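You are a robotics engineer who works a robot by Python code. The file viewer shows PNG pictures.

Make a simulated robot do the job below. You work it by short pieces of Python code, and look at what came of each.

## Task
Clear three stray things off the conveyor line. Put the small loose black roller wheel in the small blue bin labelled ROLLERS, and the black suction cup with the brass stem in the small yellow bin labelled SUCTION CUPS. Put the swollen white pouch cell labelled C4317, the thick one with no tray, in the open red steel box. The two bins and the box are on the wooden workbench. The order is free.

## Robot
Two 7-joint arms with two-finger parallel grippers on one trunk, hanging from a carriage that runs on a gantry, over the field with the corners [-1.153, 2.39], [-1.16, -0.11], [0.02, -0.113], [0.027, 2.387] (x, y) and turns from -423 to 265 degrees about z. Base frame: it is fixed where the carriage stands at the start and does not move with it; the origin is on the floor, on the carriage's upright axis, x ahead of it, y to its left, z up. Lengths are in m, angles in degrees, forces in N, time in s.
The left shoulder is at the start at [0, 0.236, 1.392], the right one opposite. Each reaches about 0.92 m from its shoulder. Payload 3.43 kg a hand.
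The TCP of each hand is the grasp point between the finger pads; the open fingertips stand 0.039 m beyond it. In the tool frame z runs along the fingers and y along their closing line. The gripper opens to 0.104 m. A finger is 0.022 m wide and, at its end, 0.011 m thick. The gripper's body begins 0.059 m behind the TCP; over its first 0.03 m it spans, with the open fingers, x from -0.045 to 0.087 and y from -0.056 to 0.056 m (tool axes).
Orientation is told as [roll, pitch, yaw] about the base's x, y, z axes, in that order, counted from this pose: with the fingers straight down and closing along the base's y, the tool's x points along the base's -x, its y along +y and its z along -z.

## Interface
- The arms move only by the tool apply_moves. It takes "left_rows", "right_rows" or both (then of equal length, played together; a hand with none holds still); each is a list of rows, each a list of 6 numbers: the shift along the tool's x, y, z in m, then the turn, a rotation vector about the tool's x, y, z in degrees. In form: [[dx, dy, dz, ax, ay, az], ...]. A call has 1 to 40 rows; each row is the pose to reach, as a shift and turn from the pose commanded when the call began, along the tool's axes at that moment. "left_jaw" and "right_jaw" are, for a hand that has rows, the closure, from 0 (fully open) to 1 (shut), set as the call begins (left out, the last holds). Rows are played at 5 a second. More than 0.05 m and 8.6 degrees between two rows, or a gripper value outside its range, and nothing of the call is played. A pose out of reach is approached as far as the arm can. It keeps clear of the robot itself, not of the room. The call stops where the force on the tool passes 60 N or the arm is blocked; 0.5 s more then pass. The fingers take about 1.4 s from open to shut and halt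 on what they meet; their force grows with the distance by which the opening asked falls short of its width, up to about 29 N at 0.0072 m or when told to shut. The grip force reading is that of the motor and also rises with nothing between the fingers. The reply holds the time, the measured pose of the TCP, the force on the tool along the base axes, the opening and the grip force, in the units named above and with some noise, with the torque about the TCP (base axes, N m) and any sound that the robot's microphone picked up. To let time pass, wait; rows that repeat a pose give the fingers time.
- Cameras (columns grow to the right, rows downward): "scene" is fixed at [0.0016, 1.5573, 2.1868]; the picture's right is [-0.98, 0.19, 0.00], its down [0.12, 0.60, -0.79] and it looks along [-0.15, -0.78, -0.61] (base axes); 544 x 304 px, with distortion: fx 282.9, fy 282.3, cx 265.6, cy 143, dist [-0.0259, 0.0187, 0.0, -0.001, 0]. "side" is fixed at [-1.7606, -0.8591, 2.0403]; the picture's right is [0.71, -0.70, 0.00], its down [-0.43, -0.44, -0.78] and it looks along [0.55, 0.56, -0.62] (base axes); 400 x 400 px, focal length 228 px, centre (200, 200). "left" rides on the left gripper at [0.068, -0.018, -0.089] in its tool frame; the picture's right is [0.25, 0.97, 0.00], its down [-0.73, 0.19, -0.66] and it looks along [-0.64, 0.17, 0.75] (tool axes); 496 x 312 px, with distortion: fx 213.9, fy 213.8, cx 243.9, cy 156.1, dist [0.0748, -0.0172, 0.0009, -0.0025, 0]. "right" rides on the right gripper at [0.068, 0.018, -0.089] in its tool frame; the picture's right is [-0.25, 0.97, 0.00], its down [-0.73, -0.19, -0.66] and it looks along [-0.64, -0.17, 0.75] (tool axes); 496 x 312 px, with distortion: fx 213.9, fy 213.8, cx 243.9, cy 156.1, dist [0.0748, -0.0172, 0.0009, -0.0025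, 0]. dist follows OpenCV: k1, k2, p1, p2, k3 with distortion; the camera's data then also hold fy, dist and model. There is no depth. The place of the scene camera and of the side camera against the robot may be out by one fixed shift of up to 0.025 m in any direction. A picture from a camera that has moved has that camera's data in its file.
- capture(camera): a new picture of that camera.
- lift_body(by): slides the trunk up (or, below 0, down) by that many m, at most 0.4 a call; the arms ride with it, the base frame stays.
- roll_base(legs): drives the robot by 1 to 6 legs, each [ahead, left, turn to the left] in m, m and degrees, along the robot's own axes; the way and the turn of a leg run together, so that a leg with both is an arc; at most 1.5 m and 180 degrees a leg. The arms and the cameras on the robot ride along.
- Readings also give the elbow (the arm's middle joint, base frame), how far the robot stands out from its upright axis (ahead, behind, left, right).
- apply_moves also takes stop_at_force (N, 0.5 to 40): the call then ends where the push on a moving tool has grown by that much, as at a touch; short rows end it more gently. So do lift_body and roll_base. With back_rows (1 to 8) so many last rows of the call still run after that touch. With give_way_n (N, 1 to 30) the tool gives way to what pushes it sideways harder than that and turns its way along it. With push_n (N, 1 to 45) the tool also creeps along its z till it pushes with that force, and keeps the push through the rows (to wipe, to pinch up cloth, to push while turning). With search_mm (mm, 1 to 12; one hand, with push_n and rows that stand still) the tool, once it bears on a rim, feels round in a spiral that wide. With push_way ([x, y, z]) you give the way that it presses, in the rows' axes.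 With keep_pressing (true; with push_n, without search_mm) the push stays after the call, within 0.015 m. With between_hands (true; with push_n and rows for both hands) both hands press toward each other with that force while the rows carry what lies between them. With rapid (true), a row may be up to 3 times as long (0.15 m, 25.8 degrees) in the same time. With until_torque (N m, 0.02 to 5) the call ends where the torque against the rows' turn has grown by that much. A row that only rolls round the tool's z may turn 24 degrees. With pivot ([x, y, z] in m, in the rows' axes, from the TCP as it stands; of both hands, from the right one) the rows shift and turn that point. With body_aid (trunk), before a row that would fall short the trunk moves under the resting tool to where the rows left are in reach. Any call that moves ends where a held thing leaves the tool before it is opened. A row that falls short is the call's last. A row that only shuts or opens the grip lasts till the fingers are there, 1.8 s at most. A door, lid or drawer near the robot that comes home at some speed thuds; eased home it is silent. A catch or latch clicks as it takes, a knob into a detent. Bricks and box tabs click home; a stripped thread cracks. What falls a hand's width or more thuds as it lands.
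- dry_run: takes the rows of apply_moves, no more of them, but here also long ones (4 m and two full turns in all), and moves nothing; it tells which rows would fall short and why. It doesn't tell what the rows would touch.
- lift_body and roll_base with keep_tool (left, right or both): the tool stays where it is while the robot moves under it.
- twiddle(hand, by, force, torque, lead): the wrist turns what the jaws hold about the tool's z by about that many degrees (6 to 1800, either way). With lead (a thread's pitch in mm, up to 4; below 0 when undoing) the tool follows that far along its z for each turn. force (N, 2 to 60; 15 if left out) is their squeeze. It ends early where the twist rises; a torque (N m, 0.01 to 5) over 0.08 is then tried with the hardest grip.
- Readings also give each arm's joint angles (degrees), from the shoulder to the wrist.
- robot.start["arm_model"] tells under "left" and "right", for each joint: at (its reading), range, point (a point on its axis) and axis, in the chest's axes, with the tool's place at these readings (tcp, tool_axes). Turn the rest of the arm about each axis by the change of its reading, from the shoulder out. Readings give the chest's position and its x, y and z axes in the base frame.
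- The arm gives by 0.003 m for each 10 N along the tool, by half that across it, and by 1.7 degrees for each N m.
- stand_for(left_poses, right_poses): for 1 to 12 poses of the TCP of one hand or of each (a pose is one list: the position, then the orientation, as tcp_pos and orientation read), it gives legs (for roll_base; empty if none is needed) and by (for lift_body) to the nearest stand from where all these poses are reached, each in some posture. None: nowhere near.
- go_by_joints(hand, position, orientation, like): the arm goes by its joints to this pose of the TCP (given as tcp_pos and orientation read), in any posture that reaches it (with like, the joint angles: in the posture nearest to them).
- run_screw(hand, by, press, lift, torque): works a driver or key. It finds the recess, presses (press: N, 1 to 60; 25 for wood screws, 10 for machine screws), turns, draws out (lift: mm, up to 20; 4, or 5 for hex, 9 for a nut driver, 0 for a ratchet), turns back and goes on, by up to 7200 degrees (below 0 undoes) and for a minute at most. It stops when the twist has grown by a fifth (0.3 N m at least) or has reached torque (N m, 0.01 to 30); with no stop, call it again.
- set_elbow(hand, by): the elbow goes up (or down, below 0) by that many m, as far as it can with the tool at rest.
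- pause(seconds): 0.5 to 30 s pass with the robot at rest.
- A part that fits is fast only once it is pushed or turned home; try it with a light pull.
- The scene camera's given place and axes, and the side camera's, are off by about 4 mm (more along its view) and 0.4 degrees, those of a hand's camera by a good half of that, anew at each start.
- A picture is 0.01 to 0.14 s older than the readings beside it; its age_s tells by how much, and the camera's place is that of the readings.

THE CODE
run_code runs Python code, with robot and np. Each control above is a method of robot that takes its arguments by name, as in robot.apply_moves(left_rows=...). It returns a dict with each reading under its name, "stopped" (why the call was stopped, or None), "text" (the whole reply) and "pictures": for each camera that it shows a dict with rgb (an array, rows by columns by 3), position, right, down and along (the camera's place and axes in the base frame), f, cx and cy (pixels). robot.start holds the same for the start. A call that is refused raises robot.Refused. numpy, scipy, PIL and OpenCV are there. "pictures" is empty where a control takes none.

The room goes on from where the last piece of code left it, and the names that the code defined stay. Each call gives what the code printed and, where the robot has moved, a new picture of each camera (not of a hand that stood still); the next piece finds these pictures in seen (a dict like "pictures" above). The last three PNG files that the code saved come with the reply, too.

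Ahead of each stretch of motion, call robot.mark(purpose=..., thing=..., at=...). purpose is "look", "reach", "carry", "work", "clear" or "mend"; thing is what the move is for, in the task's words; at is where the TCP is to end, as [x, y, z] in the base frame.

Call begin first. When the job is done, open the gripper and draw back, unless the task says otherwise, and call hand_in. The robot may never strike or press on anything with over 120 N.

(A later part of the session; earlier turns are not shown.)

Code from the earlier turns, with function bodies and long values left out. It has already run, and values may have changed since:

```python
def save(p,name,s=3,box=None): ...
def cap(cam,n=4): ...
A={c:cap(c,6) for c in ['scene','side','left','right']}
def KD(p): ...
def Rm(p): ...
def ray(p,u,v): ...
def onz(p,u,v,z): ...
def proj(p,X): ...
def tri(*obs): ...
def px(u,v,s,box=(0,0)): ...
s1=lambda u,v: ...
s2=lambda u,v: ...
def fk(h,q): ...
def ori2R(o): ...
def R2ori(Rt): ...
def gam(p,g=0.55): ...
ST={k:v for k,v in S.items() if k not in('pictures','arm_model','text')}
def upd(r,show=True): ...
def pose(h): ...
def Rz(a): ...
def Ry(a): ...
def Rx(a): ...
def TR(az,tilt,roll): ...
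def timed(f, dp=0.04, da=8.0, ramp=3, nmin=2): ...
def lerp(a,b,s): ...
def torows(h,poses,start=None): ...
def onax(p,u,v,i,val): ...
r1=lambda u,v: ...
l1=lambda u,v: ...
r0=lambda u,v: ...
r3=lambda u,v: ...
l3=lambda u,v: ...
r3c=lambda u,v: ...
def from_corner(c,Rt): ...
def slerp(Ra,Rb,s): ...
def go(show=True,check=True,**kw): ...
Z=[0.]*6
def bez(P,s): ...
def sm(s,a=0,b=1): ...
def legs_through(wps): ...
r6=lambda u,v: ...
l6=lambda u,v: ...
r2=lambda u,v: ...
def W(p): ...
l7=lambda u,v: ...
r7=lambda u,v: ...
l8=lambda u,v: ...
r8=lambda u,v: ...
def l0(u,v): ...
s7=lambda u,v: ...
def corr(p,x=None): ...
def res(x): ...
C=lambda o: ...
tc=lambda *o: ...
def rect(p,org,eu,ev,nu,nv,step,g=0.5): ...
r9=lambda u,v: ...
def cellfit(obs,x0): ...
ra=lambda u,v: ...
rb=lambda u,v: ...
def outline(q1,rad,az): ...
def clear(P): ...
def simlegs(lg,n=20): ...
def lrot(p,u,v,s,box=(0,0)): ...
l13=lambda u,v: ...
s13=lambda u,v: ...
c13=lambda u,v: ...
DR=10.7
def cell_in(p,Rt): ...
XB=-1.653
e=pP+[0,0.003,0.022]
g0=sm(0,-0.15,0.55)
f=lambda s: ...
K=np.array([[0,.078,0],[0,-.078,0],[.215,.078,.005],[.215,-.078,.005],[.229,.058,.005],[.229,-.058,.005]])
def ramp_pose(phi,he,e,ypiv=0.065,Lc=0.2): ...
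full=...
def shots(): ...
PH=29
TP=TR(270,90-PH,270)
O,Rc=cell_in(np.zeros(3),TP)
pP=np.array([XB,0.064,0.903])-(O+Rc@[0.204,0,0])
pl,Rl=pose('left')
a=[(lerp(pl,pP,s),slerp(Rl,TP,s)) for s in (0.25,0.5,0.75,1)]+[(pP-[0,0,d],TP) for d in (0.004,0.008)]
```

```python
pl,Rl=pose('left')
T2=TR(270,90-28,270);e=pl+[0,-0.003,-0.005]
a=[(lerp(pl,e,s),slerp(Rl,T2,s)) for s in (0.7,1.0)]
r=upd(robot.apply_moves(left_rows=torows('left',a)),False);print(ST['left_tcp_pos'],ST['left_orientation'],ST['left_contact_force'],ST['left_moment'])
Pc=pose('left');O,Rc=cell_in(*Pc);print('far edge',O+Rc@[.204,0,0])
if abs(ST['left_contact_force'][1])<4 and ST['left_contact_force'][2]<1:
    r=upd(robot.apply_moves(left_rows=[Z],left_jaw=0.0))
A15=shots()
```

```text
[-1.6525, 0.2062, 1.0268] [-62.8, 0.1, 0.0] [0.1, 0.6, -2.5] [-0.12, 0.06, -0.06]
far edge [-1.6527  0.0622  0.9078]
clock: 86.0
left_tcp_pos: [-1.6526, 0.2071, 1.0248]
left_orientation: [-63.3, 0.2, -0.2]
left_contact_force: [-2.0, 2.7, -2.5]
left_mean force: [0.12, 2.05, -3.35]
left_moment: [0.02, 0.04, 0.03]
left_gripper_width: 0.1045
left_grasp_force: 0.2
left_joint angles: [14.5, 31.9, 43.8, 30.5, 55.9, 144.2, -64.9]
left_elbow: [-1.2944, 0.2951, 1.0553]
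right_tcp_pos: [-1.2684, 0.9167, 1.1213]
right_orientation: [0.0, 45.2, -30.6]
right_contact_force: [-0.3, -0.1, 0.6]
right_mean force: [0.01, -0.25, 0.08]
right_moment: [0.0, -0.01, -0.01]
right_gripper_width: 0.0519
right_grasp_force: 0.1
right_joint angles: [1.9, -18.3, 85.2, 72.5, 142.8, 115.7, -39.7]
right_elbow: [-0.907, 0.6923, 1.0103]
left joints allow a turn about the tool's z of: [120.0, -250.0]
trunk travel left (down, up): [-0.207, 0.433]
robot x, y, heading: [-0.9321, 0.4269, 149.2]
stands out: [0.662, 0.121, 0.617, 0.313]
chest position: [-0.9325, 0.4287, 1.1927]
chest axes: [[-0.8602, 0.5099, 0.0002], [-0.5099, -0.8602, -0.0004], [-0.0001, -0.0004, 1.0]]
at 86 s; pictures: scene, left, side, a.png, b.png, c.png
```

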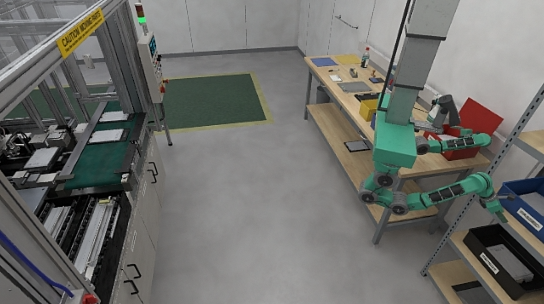

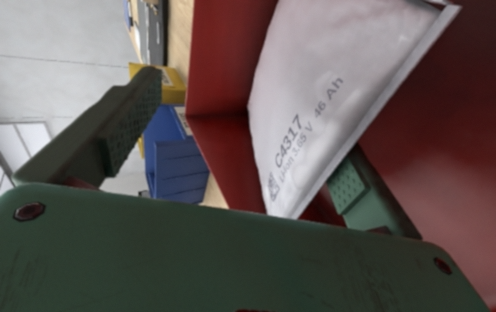

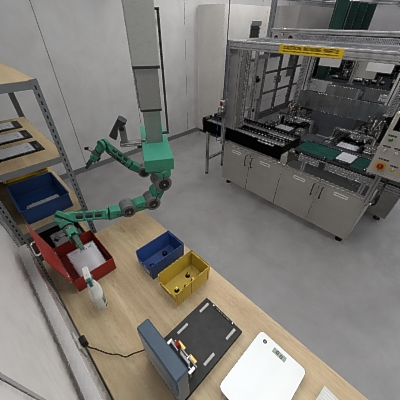

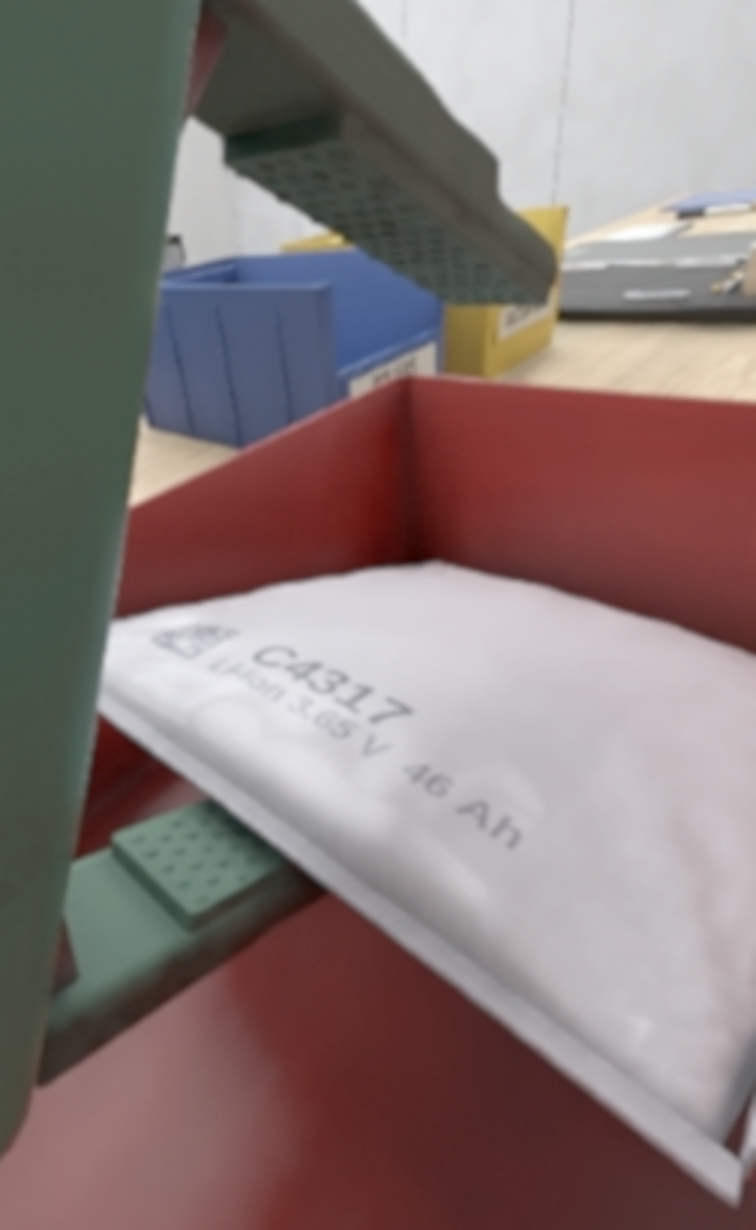

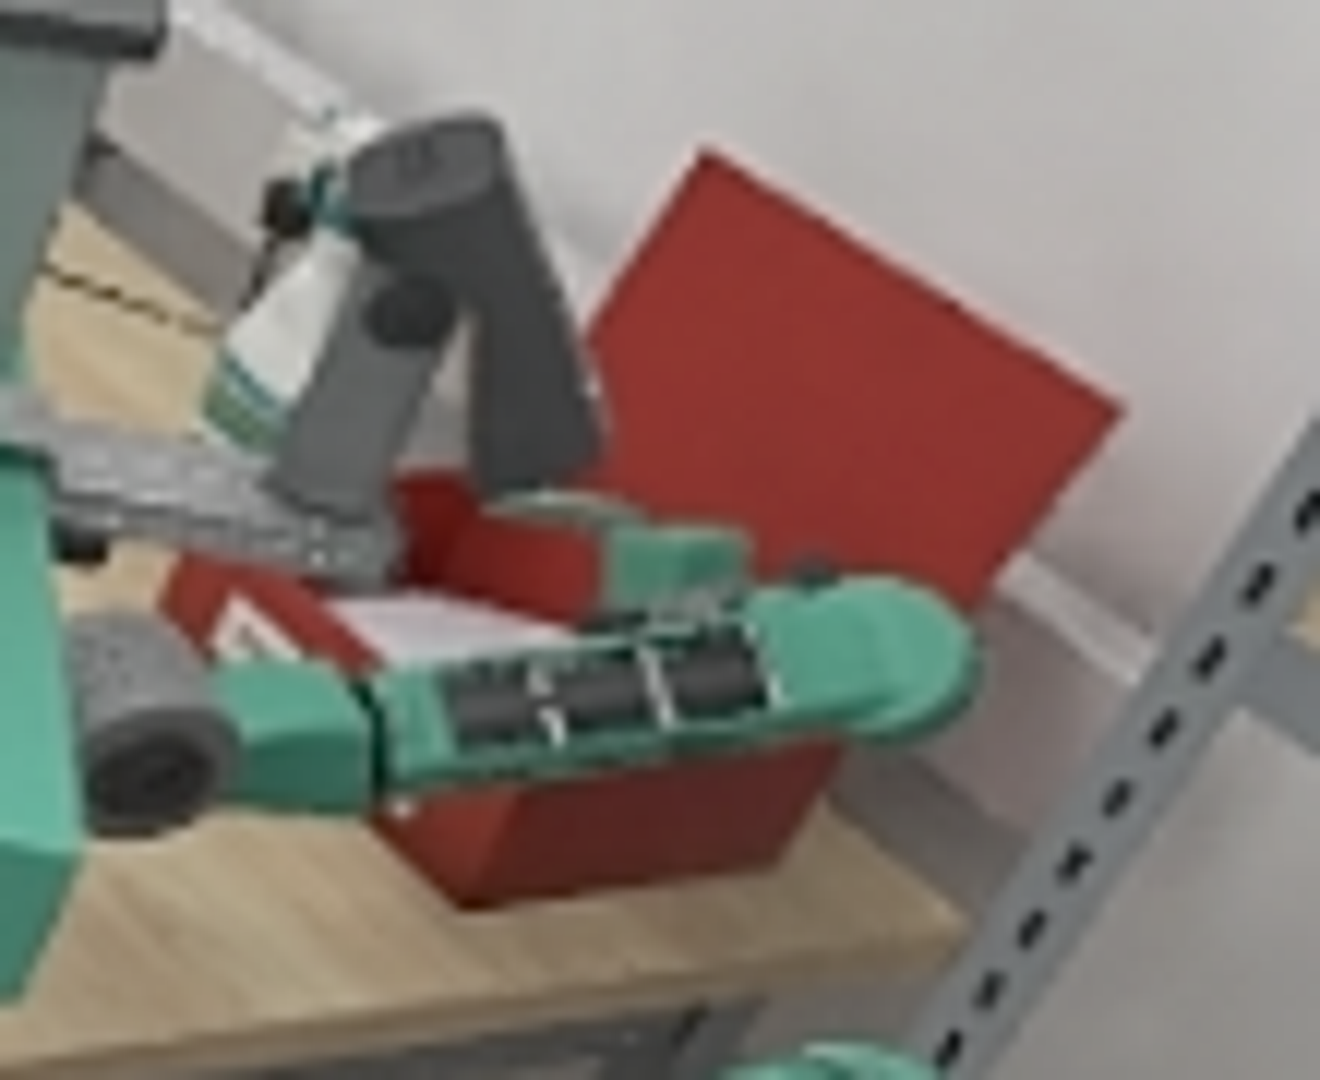

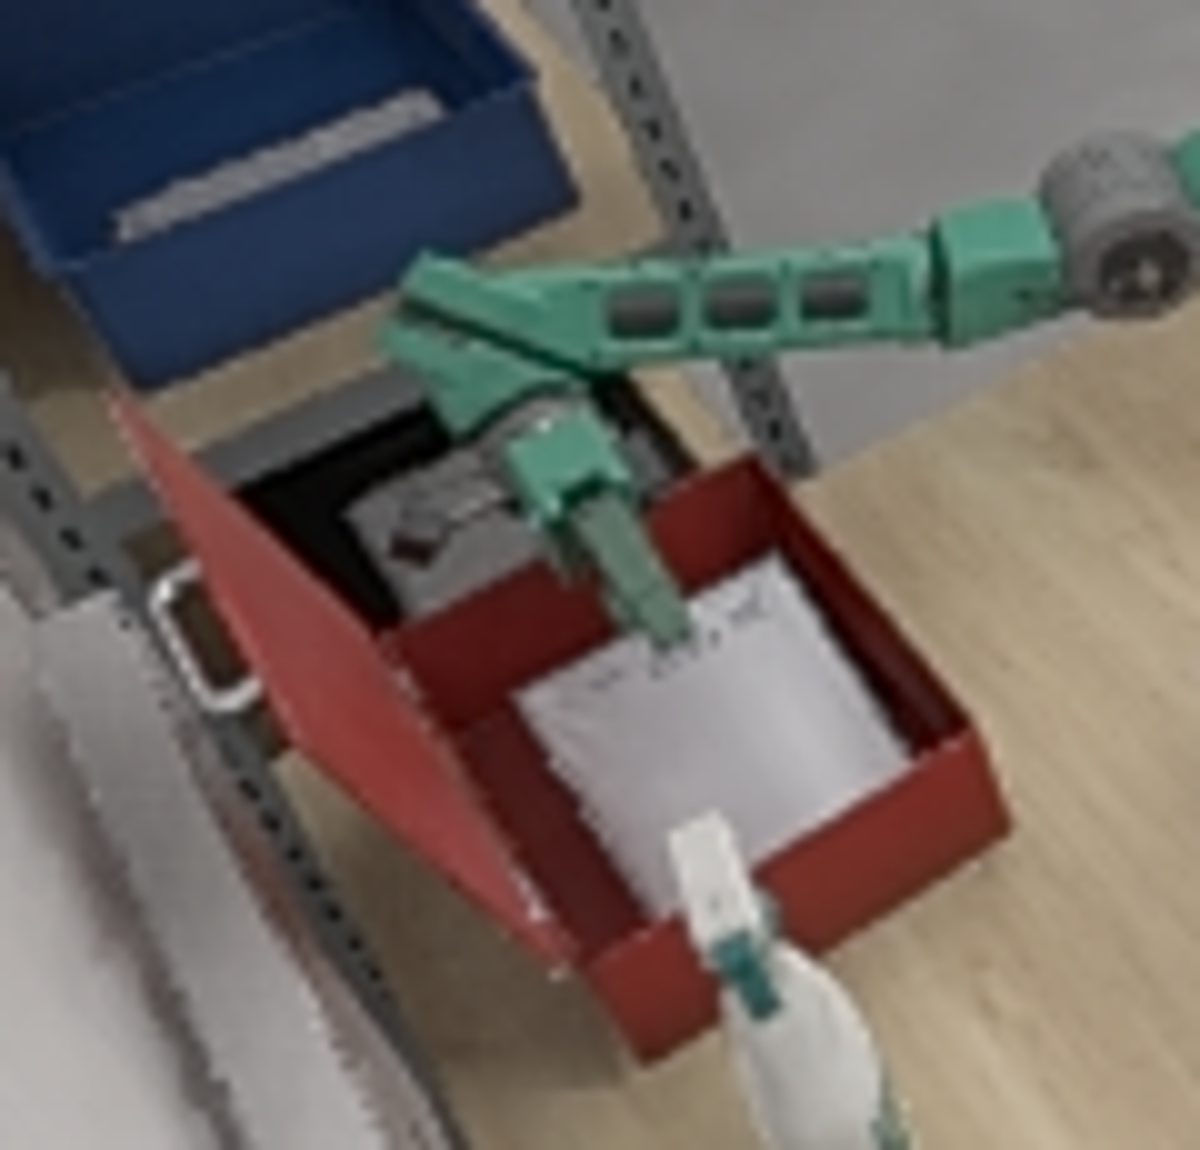

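```python
from scipy.interpolate import PchipInterpolator
pl,Rl=pose('left');E=pl+0.0535*Rl[:,1]-0.013*Rl[:,2];Lc=0.204;he0=E[2]-0.903;ypv=E[1]-np.sqrt(Lc**2-he0**2);print(E,ypv)
KF=np.array([(26.7,he0,.045,0),(35,.070,.045,0),(44,.056,.044,0),(52,.042,.034,0),(59,.031,.020,0),(65,.016,.003,0),(68,.012,0,.008)])
ip=PchipInterpolator(np.linspace(0,1,len(KF)),KF)
def f(s):
    ph,he,e,dy=ip(s);p,Rt=ramp_pose(ph,he,e,ypv+dy,Lc);return [(p,Rt)]
a,=timed(f,dp=0.005,da=4,ramp=1)
for p,Rt in a:
    t=p+0.0535*Rt[:,1]+0.032*Rt[:,2];b=p+0.067*Rt[:,1]-0.059*Rt[:,2];u=p-0.0535*Rt[:,1]+0.032*Rt[:,2];print(p[1:],'tip',t[1:],'base',b[1:],'upper',u[1:])
robot.mark(purpose='carry',thing='swollen white pouch cell C4317',at=a[-1][0].tolist())
r=go(left_rows=torows('left',a),stop_at_force=9)
A16=shots()
```

```text
[-1.6526  0.2428  0.9828] 0.05502786068429369
[0.2066 1.0216] tip [0.2041 0.9593] base [0.2904 0.991 ] upper [0.1528 1.0532]
[0.2059 1.0168] tip [0.2064 0.9544] base [0.2911 0.9901] upper [0.1508 1.0459]
[0.2055 1.0119] tip [0.2086 0.9497] base [0.2918 0.989 ] upper [0.1492 1.0387]
[0.2052 1.0071] tip [0.2108 0.945 ] base [0.2923 0.9877] upper [0.1478 1.0315]
[0.2051 1.0022] tip [0.2131 0.9404] base [0.2929 0.9862] upper [0.1468 1.0244]
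[0.2051 0.9974] tip [0.2155 0.9359] base [0.2935 0.9846] upper [0.1461 1.0173]
[0.2053 0.9925] tip [0.2179 0.9314] base [0.294 0.983] upper [0.1455 1.0103]
[0.2055 0.9876] tip [0.2204 0.9271] base [0.2946 0.9815] upper [0.1452 1.0032]
[0.2069 0.983 ] tip [0.2243 0.9231] base [0.2962 0.9806] upper [0.1459 0.996 ]
[0.2095 0.9789] tip [0.2298 0.9199] base [0.2987 0.9809] upper [0.1479 0.9888]
[0.2123 0.975 ] tip [0.2362 0.9174] base [0.3013 0.9824] upper [0.1503 0.9812]
[0.2155 0.9727] tip [0.2432 0.9169] base [0.3038 0.9861] upper [0.1532 0.9748]
[0.2192 0.9706] tip [0.2506 0.9167] base [0.3064 0.9899] upper [0.1569 0.9684]
[0.2222 0.9679] tip [0.2571 0.9163] base [0.3078 0.9931] upper [0.1602 0.9615]
[0.2259 0.9653] tip [0.2629 0.9152] base [0.3104 0.994 ] upper [0.1642 0.9564]
[0.2291 0.9647] tip [0.2667 0.915 ] base [0.3133 0.9943] upper [0.1675 0.9551]
clock: 89.6
left_tcp_pos: [-1.6546, 0.2247, 0.9702]
left_orientation: [-25.3, 0.1, -0.1]
left_contact_force: [1.4, 6.6, 0.5]
left_moment: [0.39, 0.0, -0.01]
left_gripper_width: 0.1045
left_grasp_force: 0.2
left_joint angles: [22.2, 30.5, 44.1, 39.2, 87.6, 153.3, -67.8]
left_elbow: [-1.2961, 0.2608, 1.0465]
right_tcp_pos: [-1.2671, 0.9174, 1.122]
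right_orientation: [0.0, 45.2, -30.6]
right_contact_force: [-0.6, -0.3, -0.9]
right_moment: [0.0, -0.04, 0.0]
right_gripper_width: 0.0519
right_grasp_force: 0.1
right_joint angles: [1.9, -18.4, 85.2, 72.6, 142.9, 115.6, -39.7]
right_elbow: [-0.907, 0.6923, 1.0103]
left joints allow a turn about the tool's z of: [120.0, -250.0]
trunk travel left (down, up): [-0.207, 0.433]
robot x, y, heading: [-0.9321, 0.427, 149.2]
stands out: [0.618, 0.121, 0.612, 0.313]
chest position: [-0.9318, 0.4288, 1.1925]
chest axes: [[-0.86, 0.5103, 0.0003], [-0.5103, -0.86, -0.0005], [0.0, -0.0006, 1.0]]
stopped in row 15 (left hand): the force on the tool changed by as much as was asked; the commanded pose now lies on the row's line, as far along as the tool got
at 90 s; pictures: scene, left, side, a.png, b.png, c.png
```

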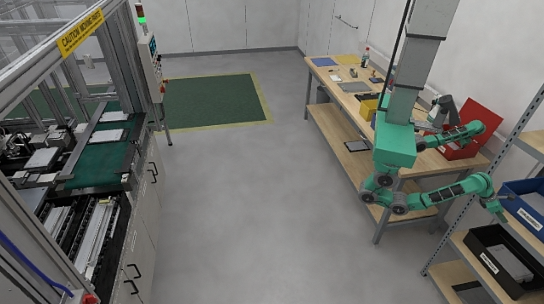

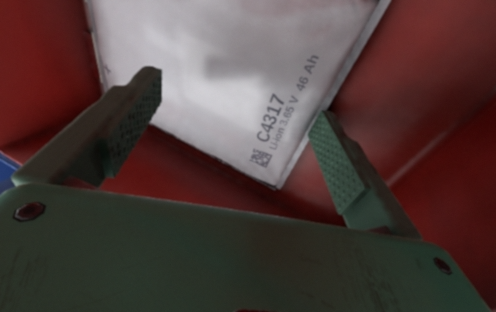

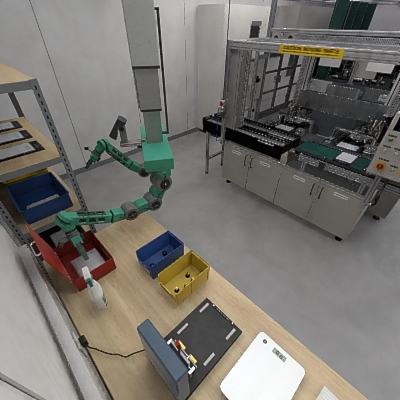

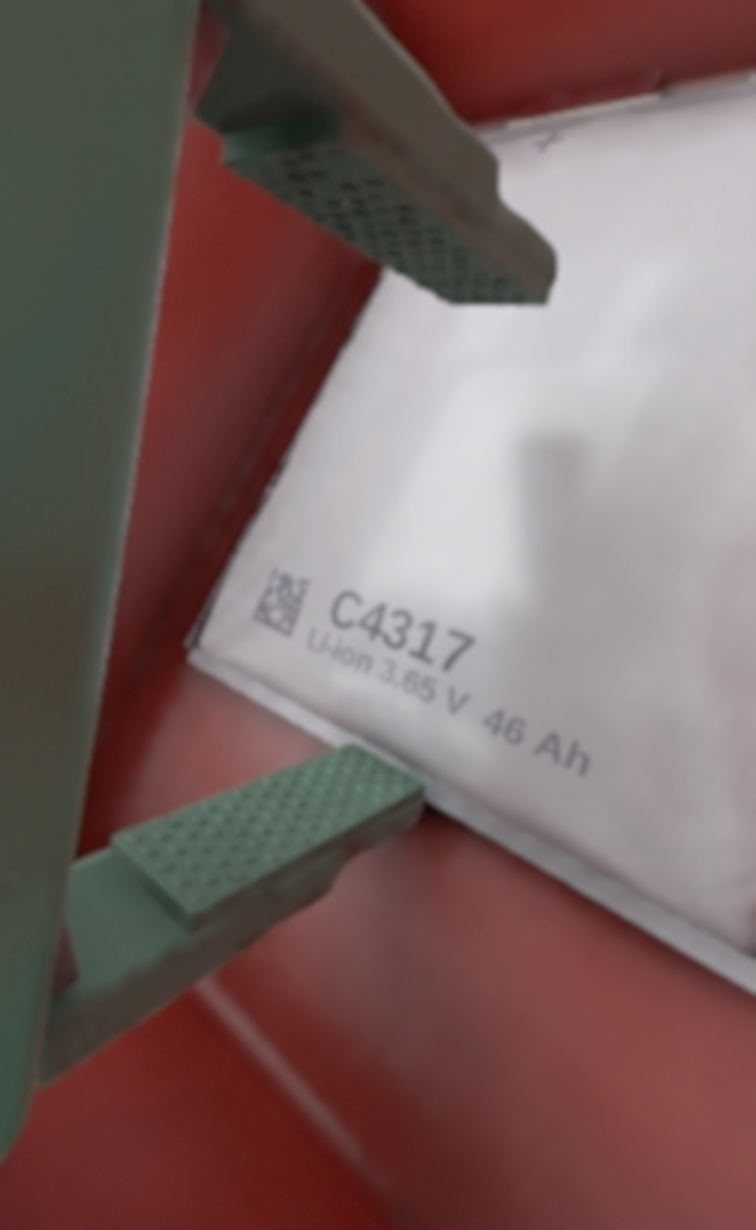

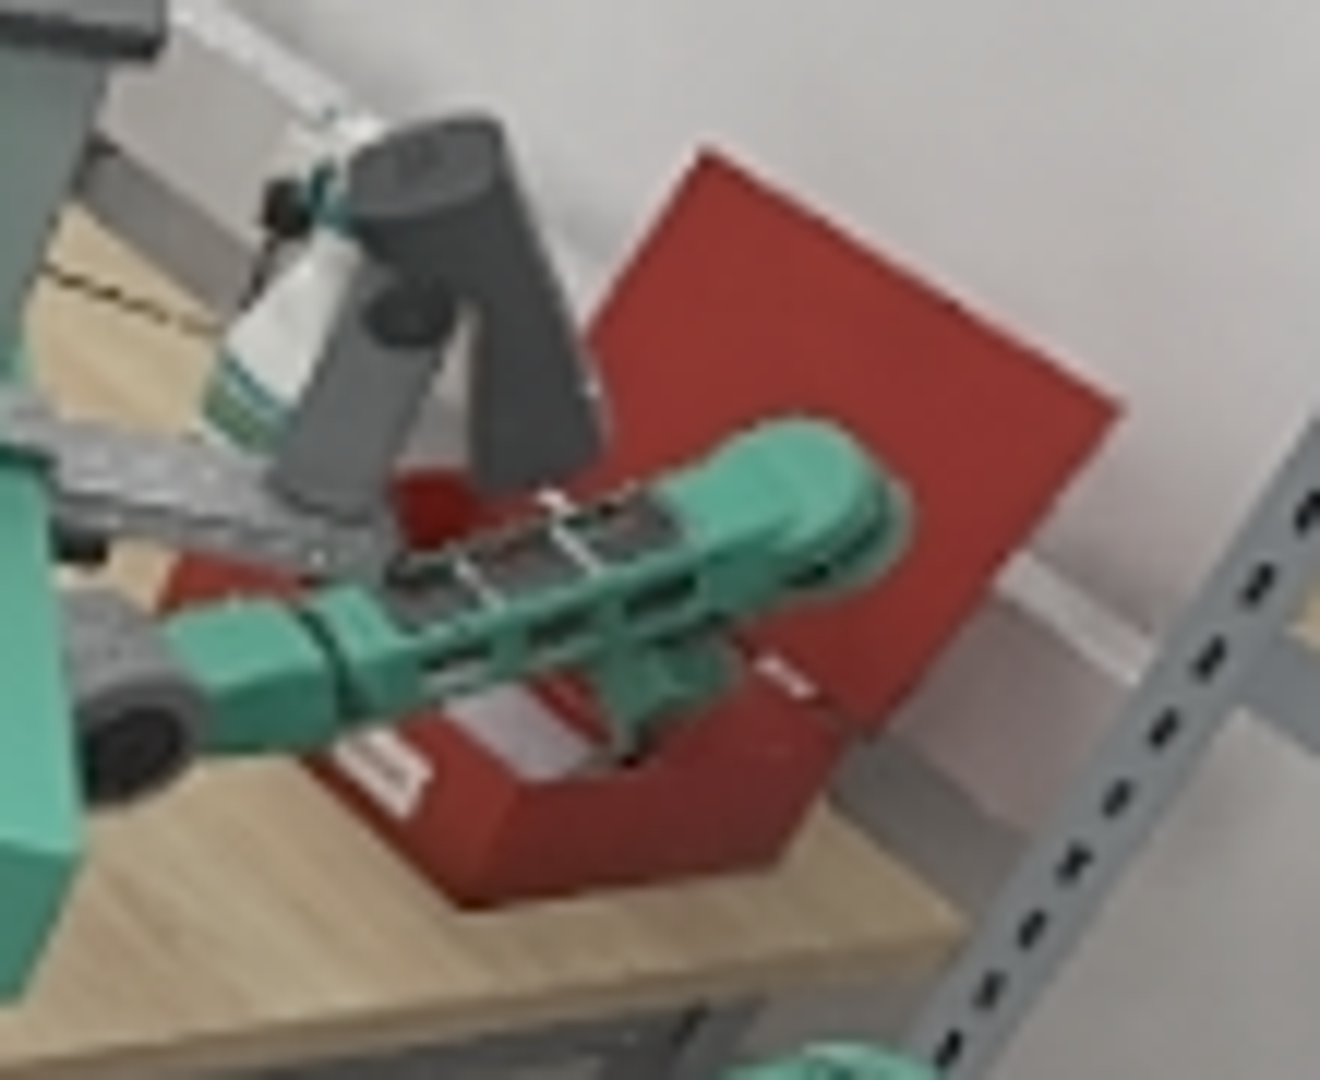

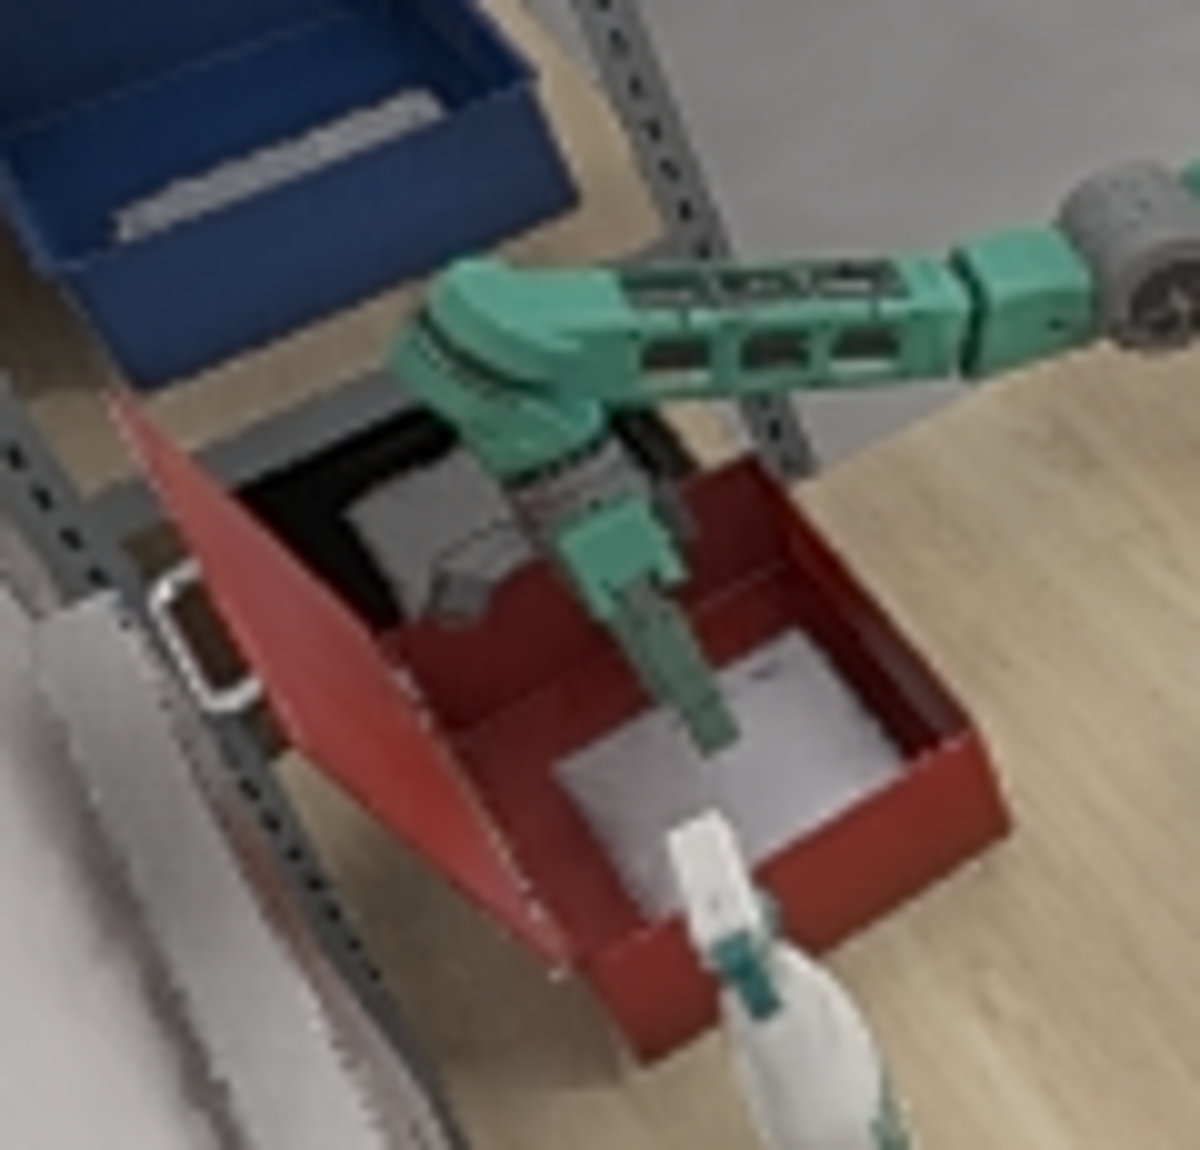

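```python
pl,Rl=pose('left');p1=pl+[0,0.004,0.003];el=np.array([-1.47,0.29,1.16]);TE=TR(205,45,270)
f=lambda s:[(bez([p1,p1+[0,0.003,0.08],p1+[0,0.008,0.15],p1+[0.04,0.03,0.19],el],s),slerp(Rl,TE,sm(s,0.2,1)))]
a,=timed(f,dp=0.03,da=7,ramp=2.5);a=[(p1,Rl)]+a
G=np.array([[0,.067,.032],[0,-.067,.032],[0,.067,-.059],[.095,-.018,-.10]])
for p,Rt in a:
    Q=p+G@Rt.T;print(p,Q[0].round(3),Q[1].round(3),Q[2].round(3),Q[3].round(3))
robot.mark(purpose='clear',thing='swollen white pouch cell C4317',at=el.tolist())
print(robot.dry_run(left_rows=torows('left',a))['text'])
```

```text
[-1.6546  0.2287  0.9732] [-1.655  0.276  0.916] [-1.655  0.154  0.973] [-1.654  0.314  0.998] [-1.749  0.255  1.071]
[-1.6546  0.2291  0.9831] [-1.655  0.276  0.926] [-1.655  0.155  0.983] [-1.654  0.315  1.008] [-1.749  0.256  1.081]
[-1.6545  0.23    1.0029] [-1.654  0.277  0.945] [-1.655  0.156  1.003] [-1.654  0.316  1.028] [-1.749  0.257  1.101]
[-1.6534  0.2319  1.0326] [-1.653  0.279  0.975] [-1.654  0.158  1.032] [-1.653  0.318  1.057] [-1.748  0.259  1.131]
[-1.65    0.2349  1.062 ] [-1.648  0.281  1.004] [-1.654  0.161  1.063] [-1.645  0.321  1.086] [-1.742  0.267  1.161]
[-1.6443  0.2384  1.085 ] [-1.639  0.282  1.025] [-1.657  0.165  1.088] [-1.629  0.324  1.106] [-1.73   0.284  1.184]
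[-1.6379  0.2416  1.1004] [-1.628  0.283  1.039] [-1.658  0.17   1.106] [-1.613  0.325  1.118] [-1.716  0.3    1.2  ]
[-1.6303  0.245   1.1126] [-1.618  0.283  1.05 ] [-1.659  0.177  1.121] [-1.595  0.326  1.127] [-1.699  0.315  1.211]
[-1.6213  0.2486  1.1231] [-1.606  0.283  1.059] [-1.657  0.184  1.134] [-1.577  0.325  1.134] [-1.679  0.329  1.221]
[-1.6105  0.2525  1.1322] [-1.592  0.283  1.067] [-1.653  0.193  1.146] [-1.557  0.324  1.14 ] [-1.657  0.342  1.228]
[-1.5972  0.257   1.1403] [-1.577  0.283  1.074] [-1.646  0.204  1.157] [-1.536  0.322  1.145] [-1.631  0.354  1.234]
[-1.5801  0.2623  1.1476] [-1.559  0.284  1.08 ] [-1.634  0.215  1.167] [-1.512  0.32   1.149] [-1.6    0.366  1.239]
[-1.5564  0.2691  1.154 ] [-1.534  0.286  1.085] [-1.615  0.229  1.176] [-1.482  0.319  1.152] [-1.563  0.377  1.242]
[-1.5279  0.2765  1.1582] [-1.505  0.29   1.089] [-1.59   0.243  1.182] [-1.45   0.319  1.154] [-1.523  0.386  1.244]
[-1.4991  0.2835  1.16  ] [-1.477  0.295  1.09 ] [-1.562  0.253  1.184] [-1.419  0.322  1.155] [-1.488  0.394  1.244]
[-1.4797  0.2879  1.1601] [-1.457  0.298  1.09 ] [-1.543  0.258  1.185] [-1.399  0.326  1.155] [-1.467  0.398  1.244]
[-1.47  0.29  1.16] [-1.448  0.3    1.09 ] [-1.533  0.26   1.185] [-1.389  0.328  1.154] [-1.458  0.401  1.243]
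every row is in reach
at 90 s; pictures: scene, side
```

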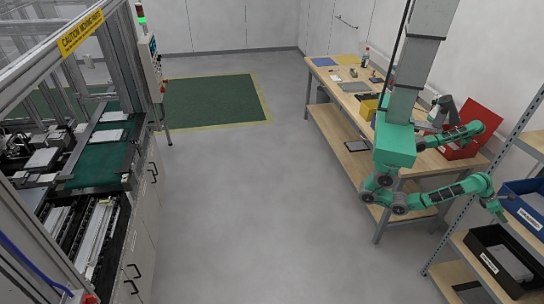

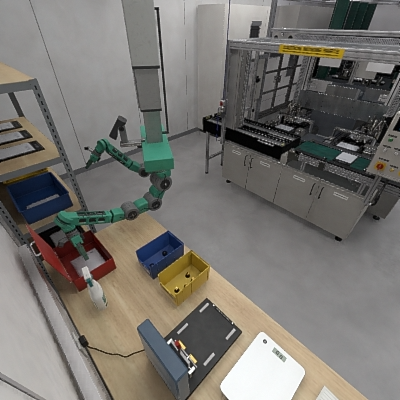

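```python
r=go(check=False,left_rows=torows('left',a))
A17={c:dict(cap(c,6),name=c) for c in ['left','scene','side']}
save(np.hstack([A['side']['rgb'][190:320,10:230],A17['side']['rgb'][190:320,10:230]]),'a.png',3.6)
save(np.hstack([A['scene']['rgb'][90:280,0:170],A17['scene']['rgb'][90:280,0:170]]),'b.png',4.5)
save(np.rot90(gam(A17['left'],0.7),-1).copy(),'c.png',2.5)
```

```text
clock: 94.2
left_tcp_pos: [-1.4706, 0.2896, 1.1565]
left_orientation: [-45.1, -0.7, -64.9]
left_contact_force: [-0.7, 1.7, 0.2]
left_moment: [0.03, 0.01, 0.0]
left_gripper_width: 0.1036
left_grasp_force: 0.0
left_joint angles: [5.9, -33.6, 95.5, 84.6, 88.9, 142.1, -119.5]
left_elbow: [-1.1168, 0.2559, 1.0127]
right_tcp_pos: [-1.2675, 0.916, 1.1217]
right_orientation: [-0.1, 45.2, -30.6]
right_contact_force: [-0.3, 0.2, -0.2]
right_moment: [-0.03, -0.02, 0.02]
right_gripper_width: 0.0519
right_grasp_force: 0.0
right_joint angles: [1.9, -17.3, 83.9, 73.5, 142.4, 116.5, -40.2]
right_elbow: [-0.9114, 0.6936, 1.0079]
left joints allow a turn about the tool's z of: [50.0, -310.0]
trunk travel left (down, up): [-0.207, 0.433]
robot x, y, heading: [-0.9321, 0.4269, 149.2]
stands out: [0.567, 0.166, 0.459, 0.312]
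chest position: [-0.9325, 0.4288, 1.1924]
chest axes: [[-0.8602, 0.51, 0.0], [-0.51, -0.8602, 0.0], [0.0, 0.0, 1.0]]
at 94 s; pictures: scene, left, side, a.png, b.png, c.png
```

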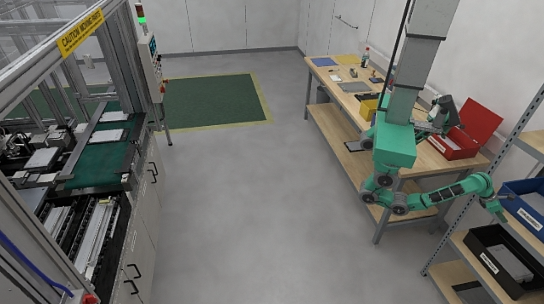

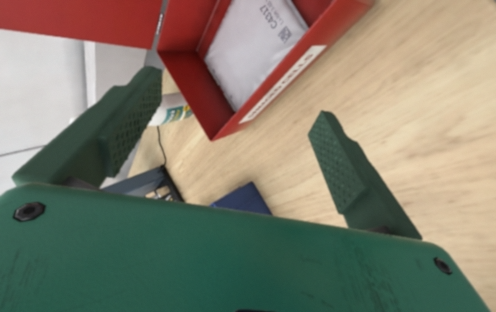

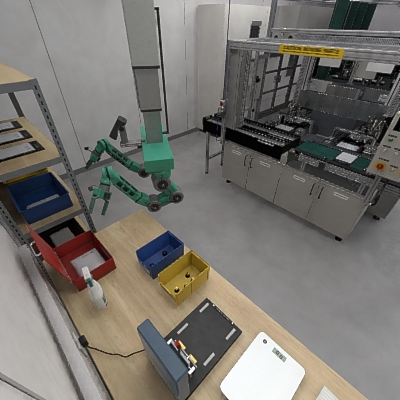

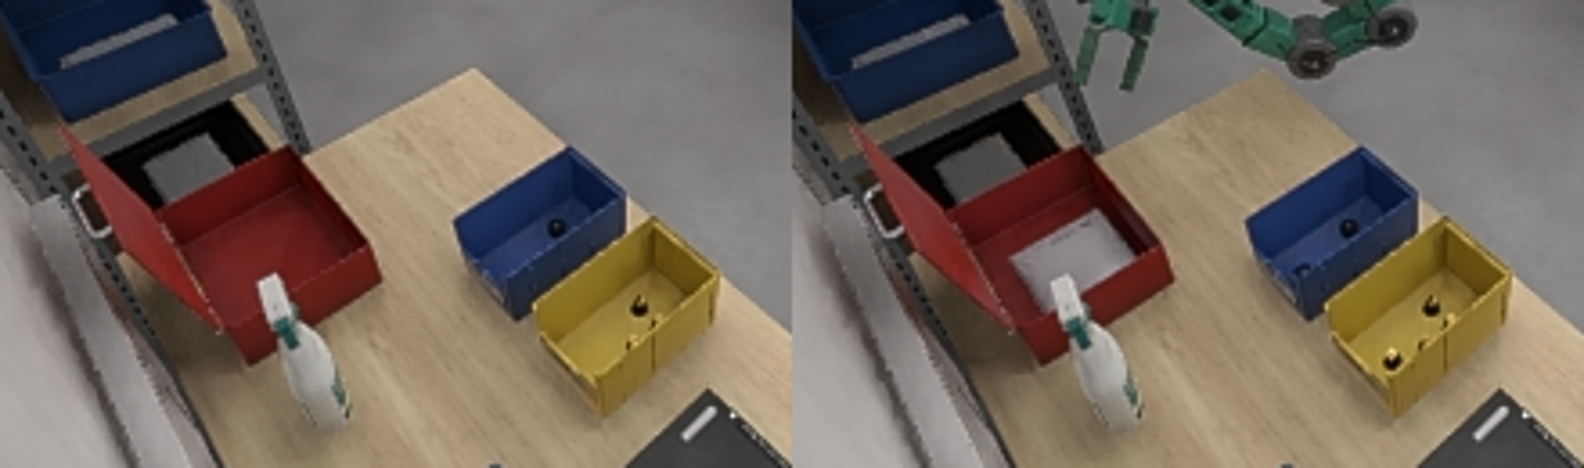

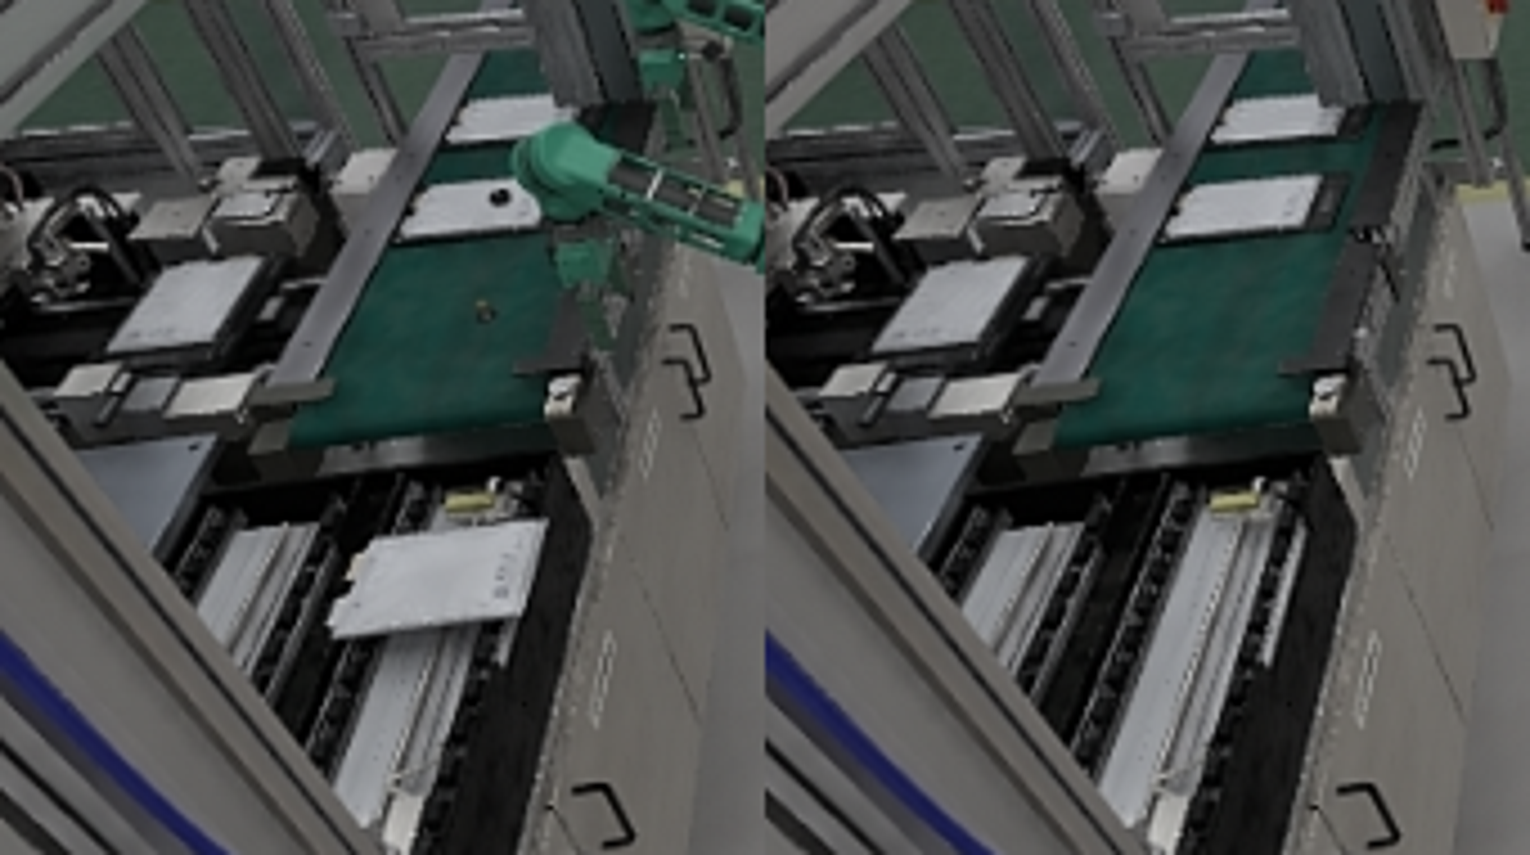

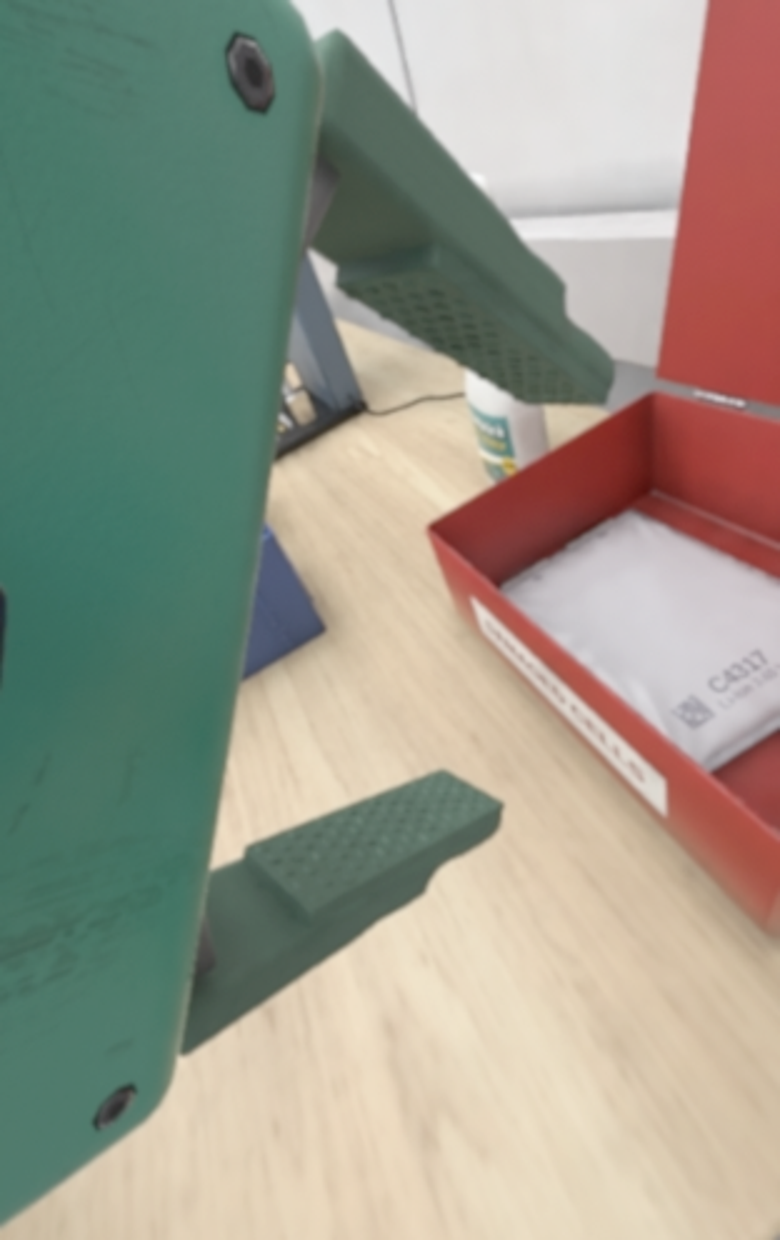

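Request:
hand_in()

```text
Handed in.
```

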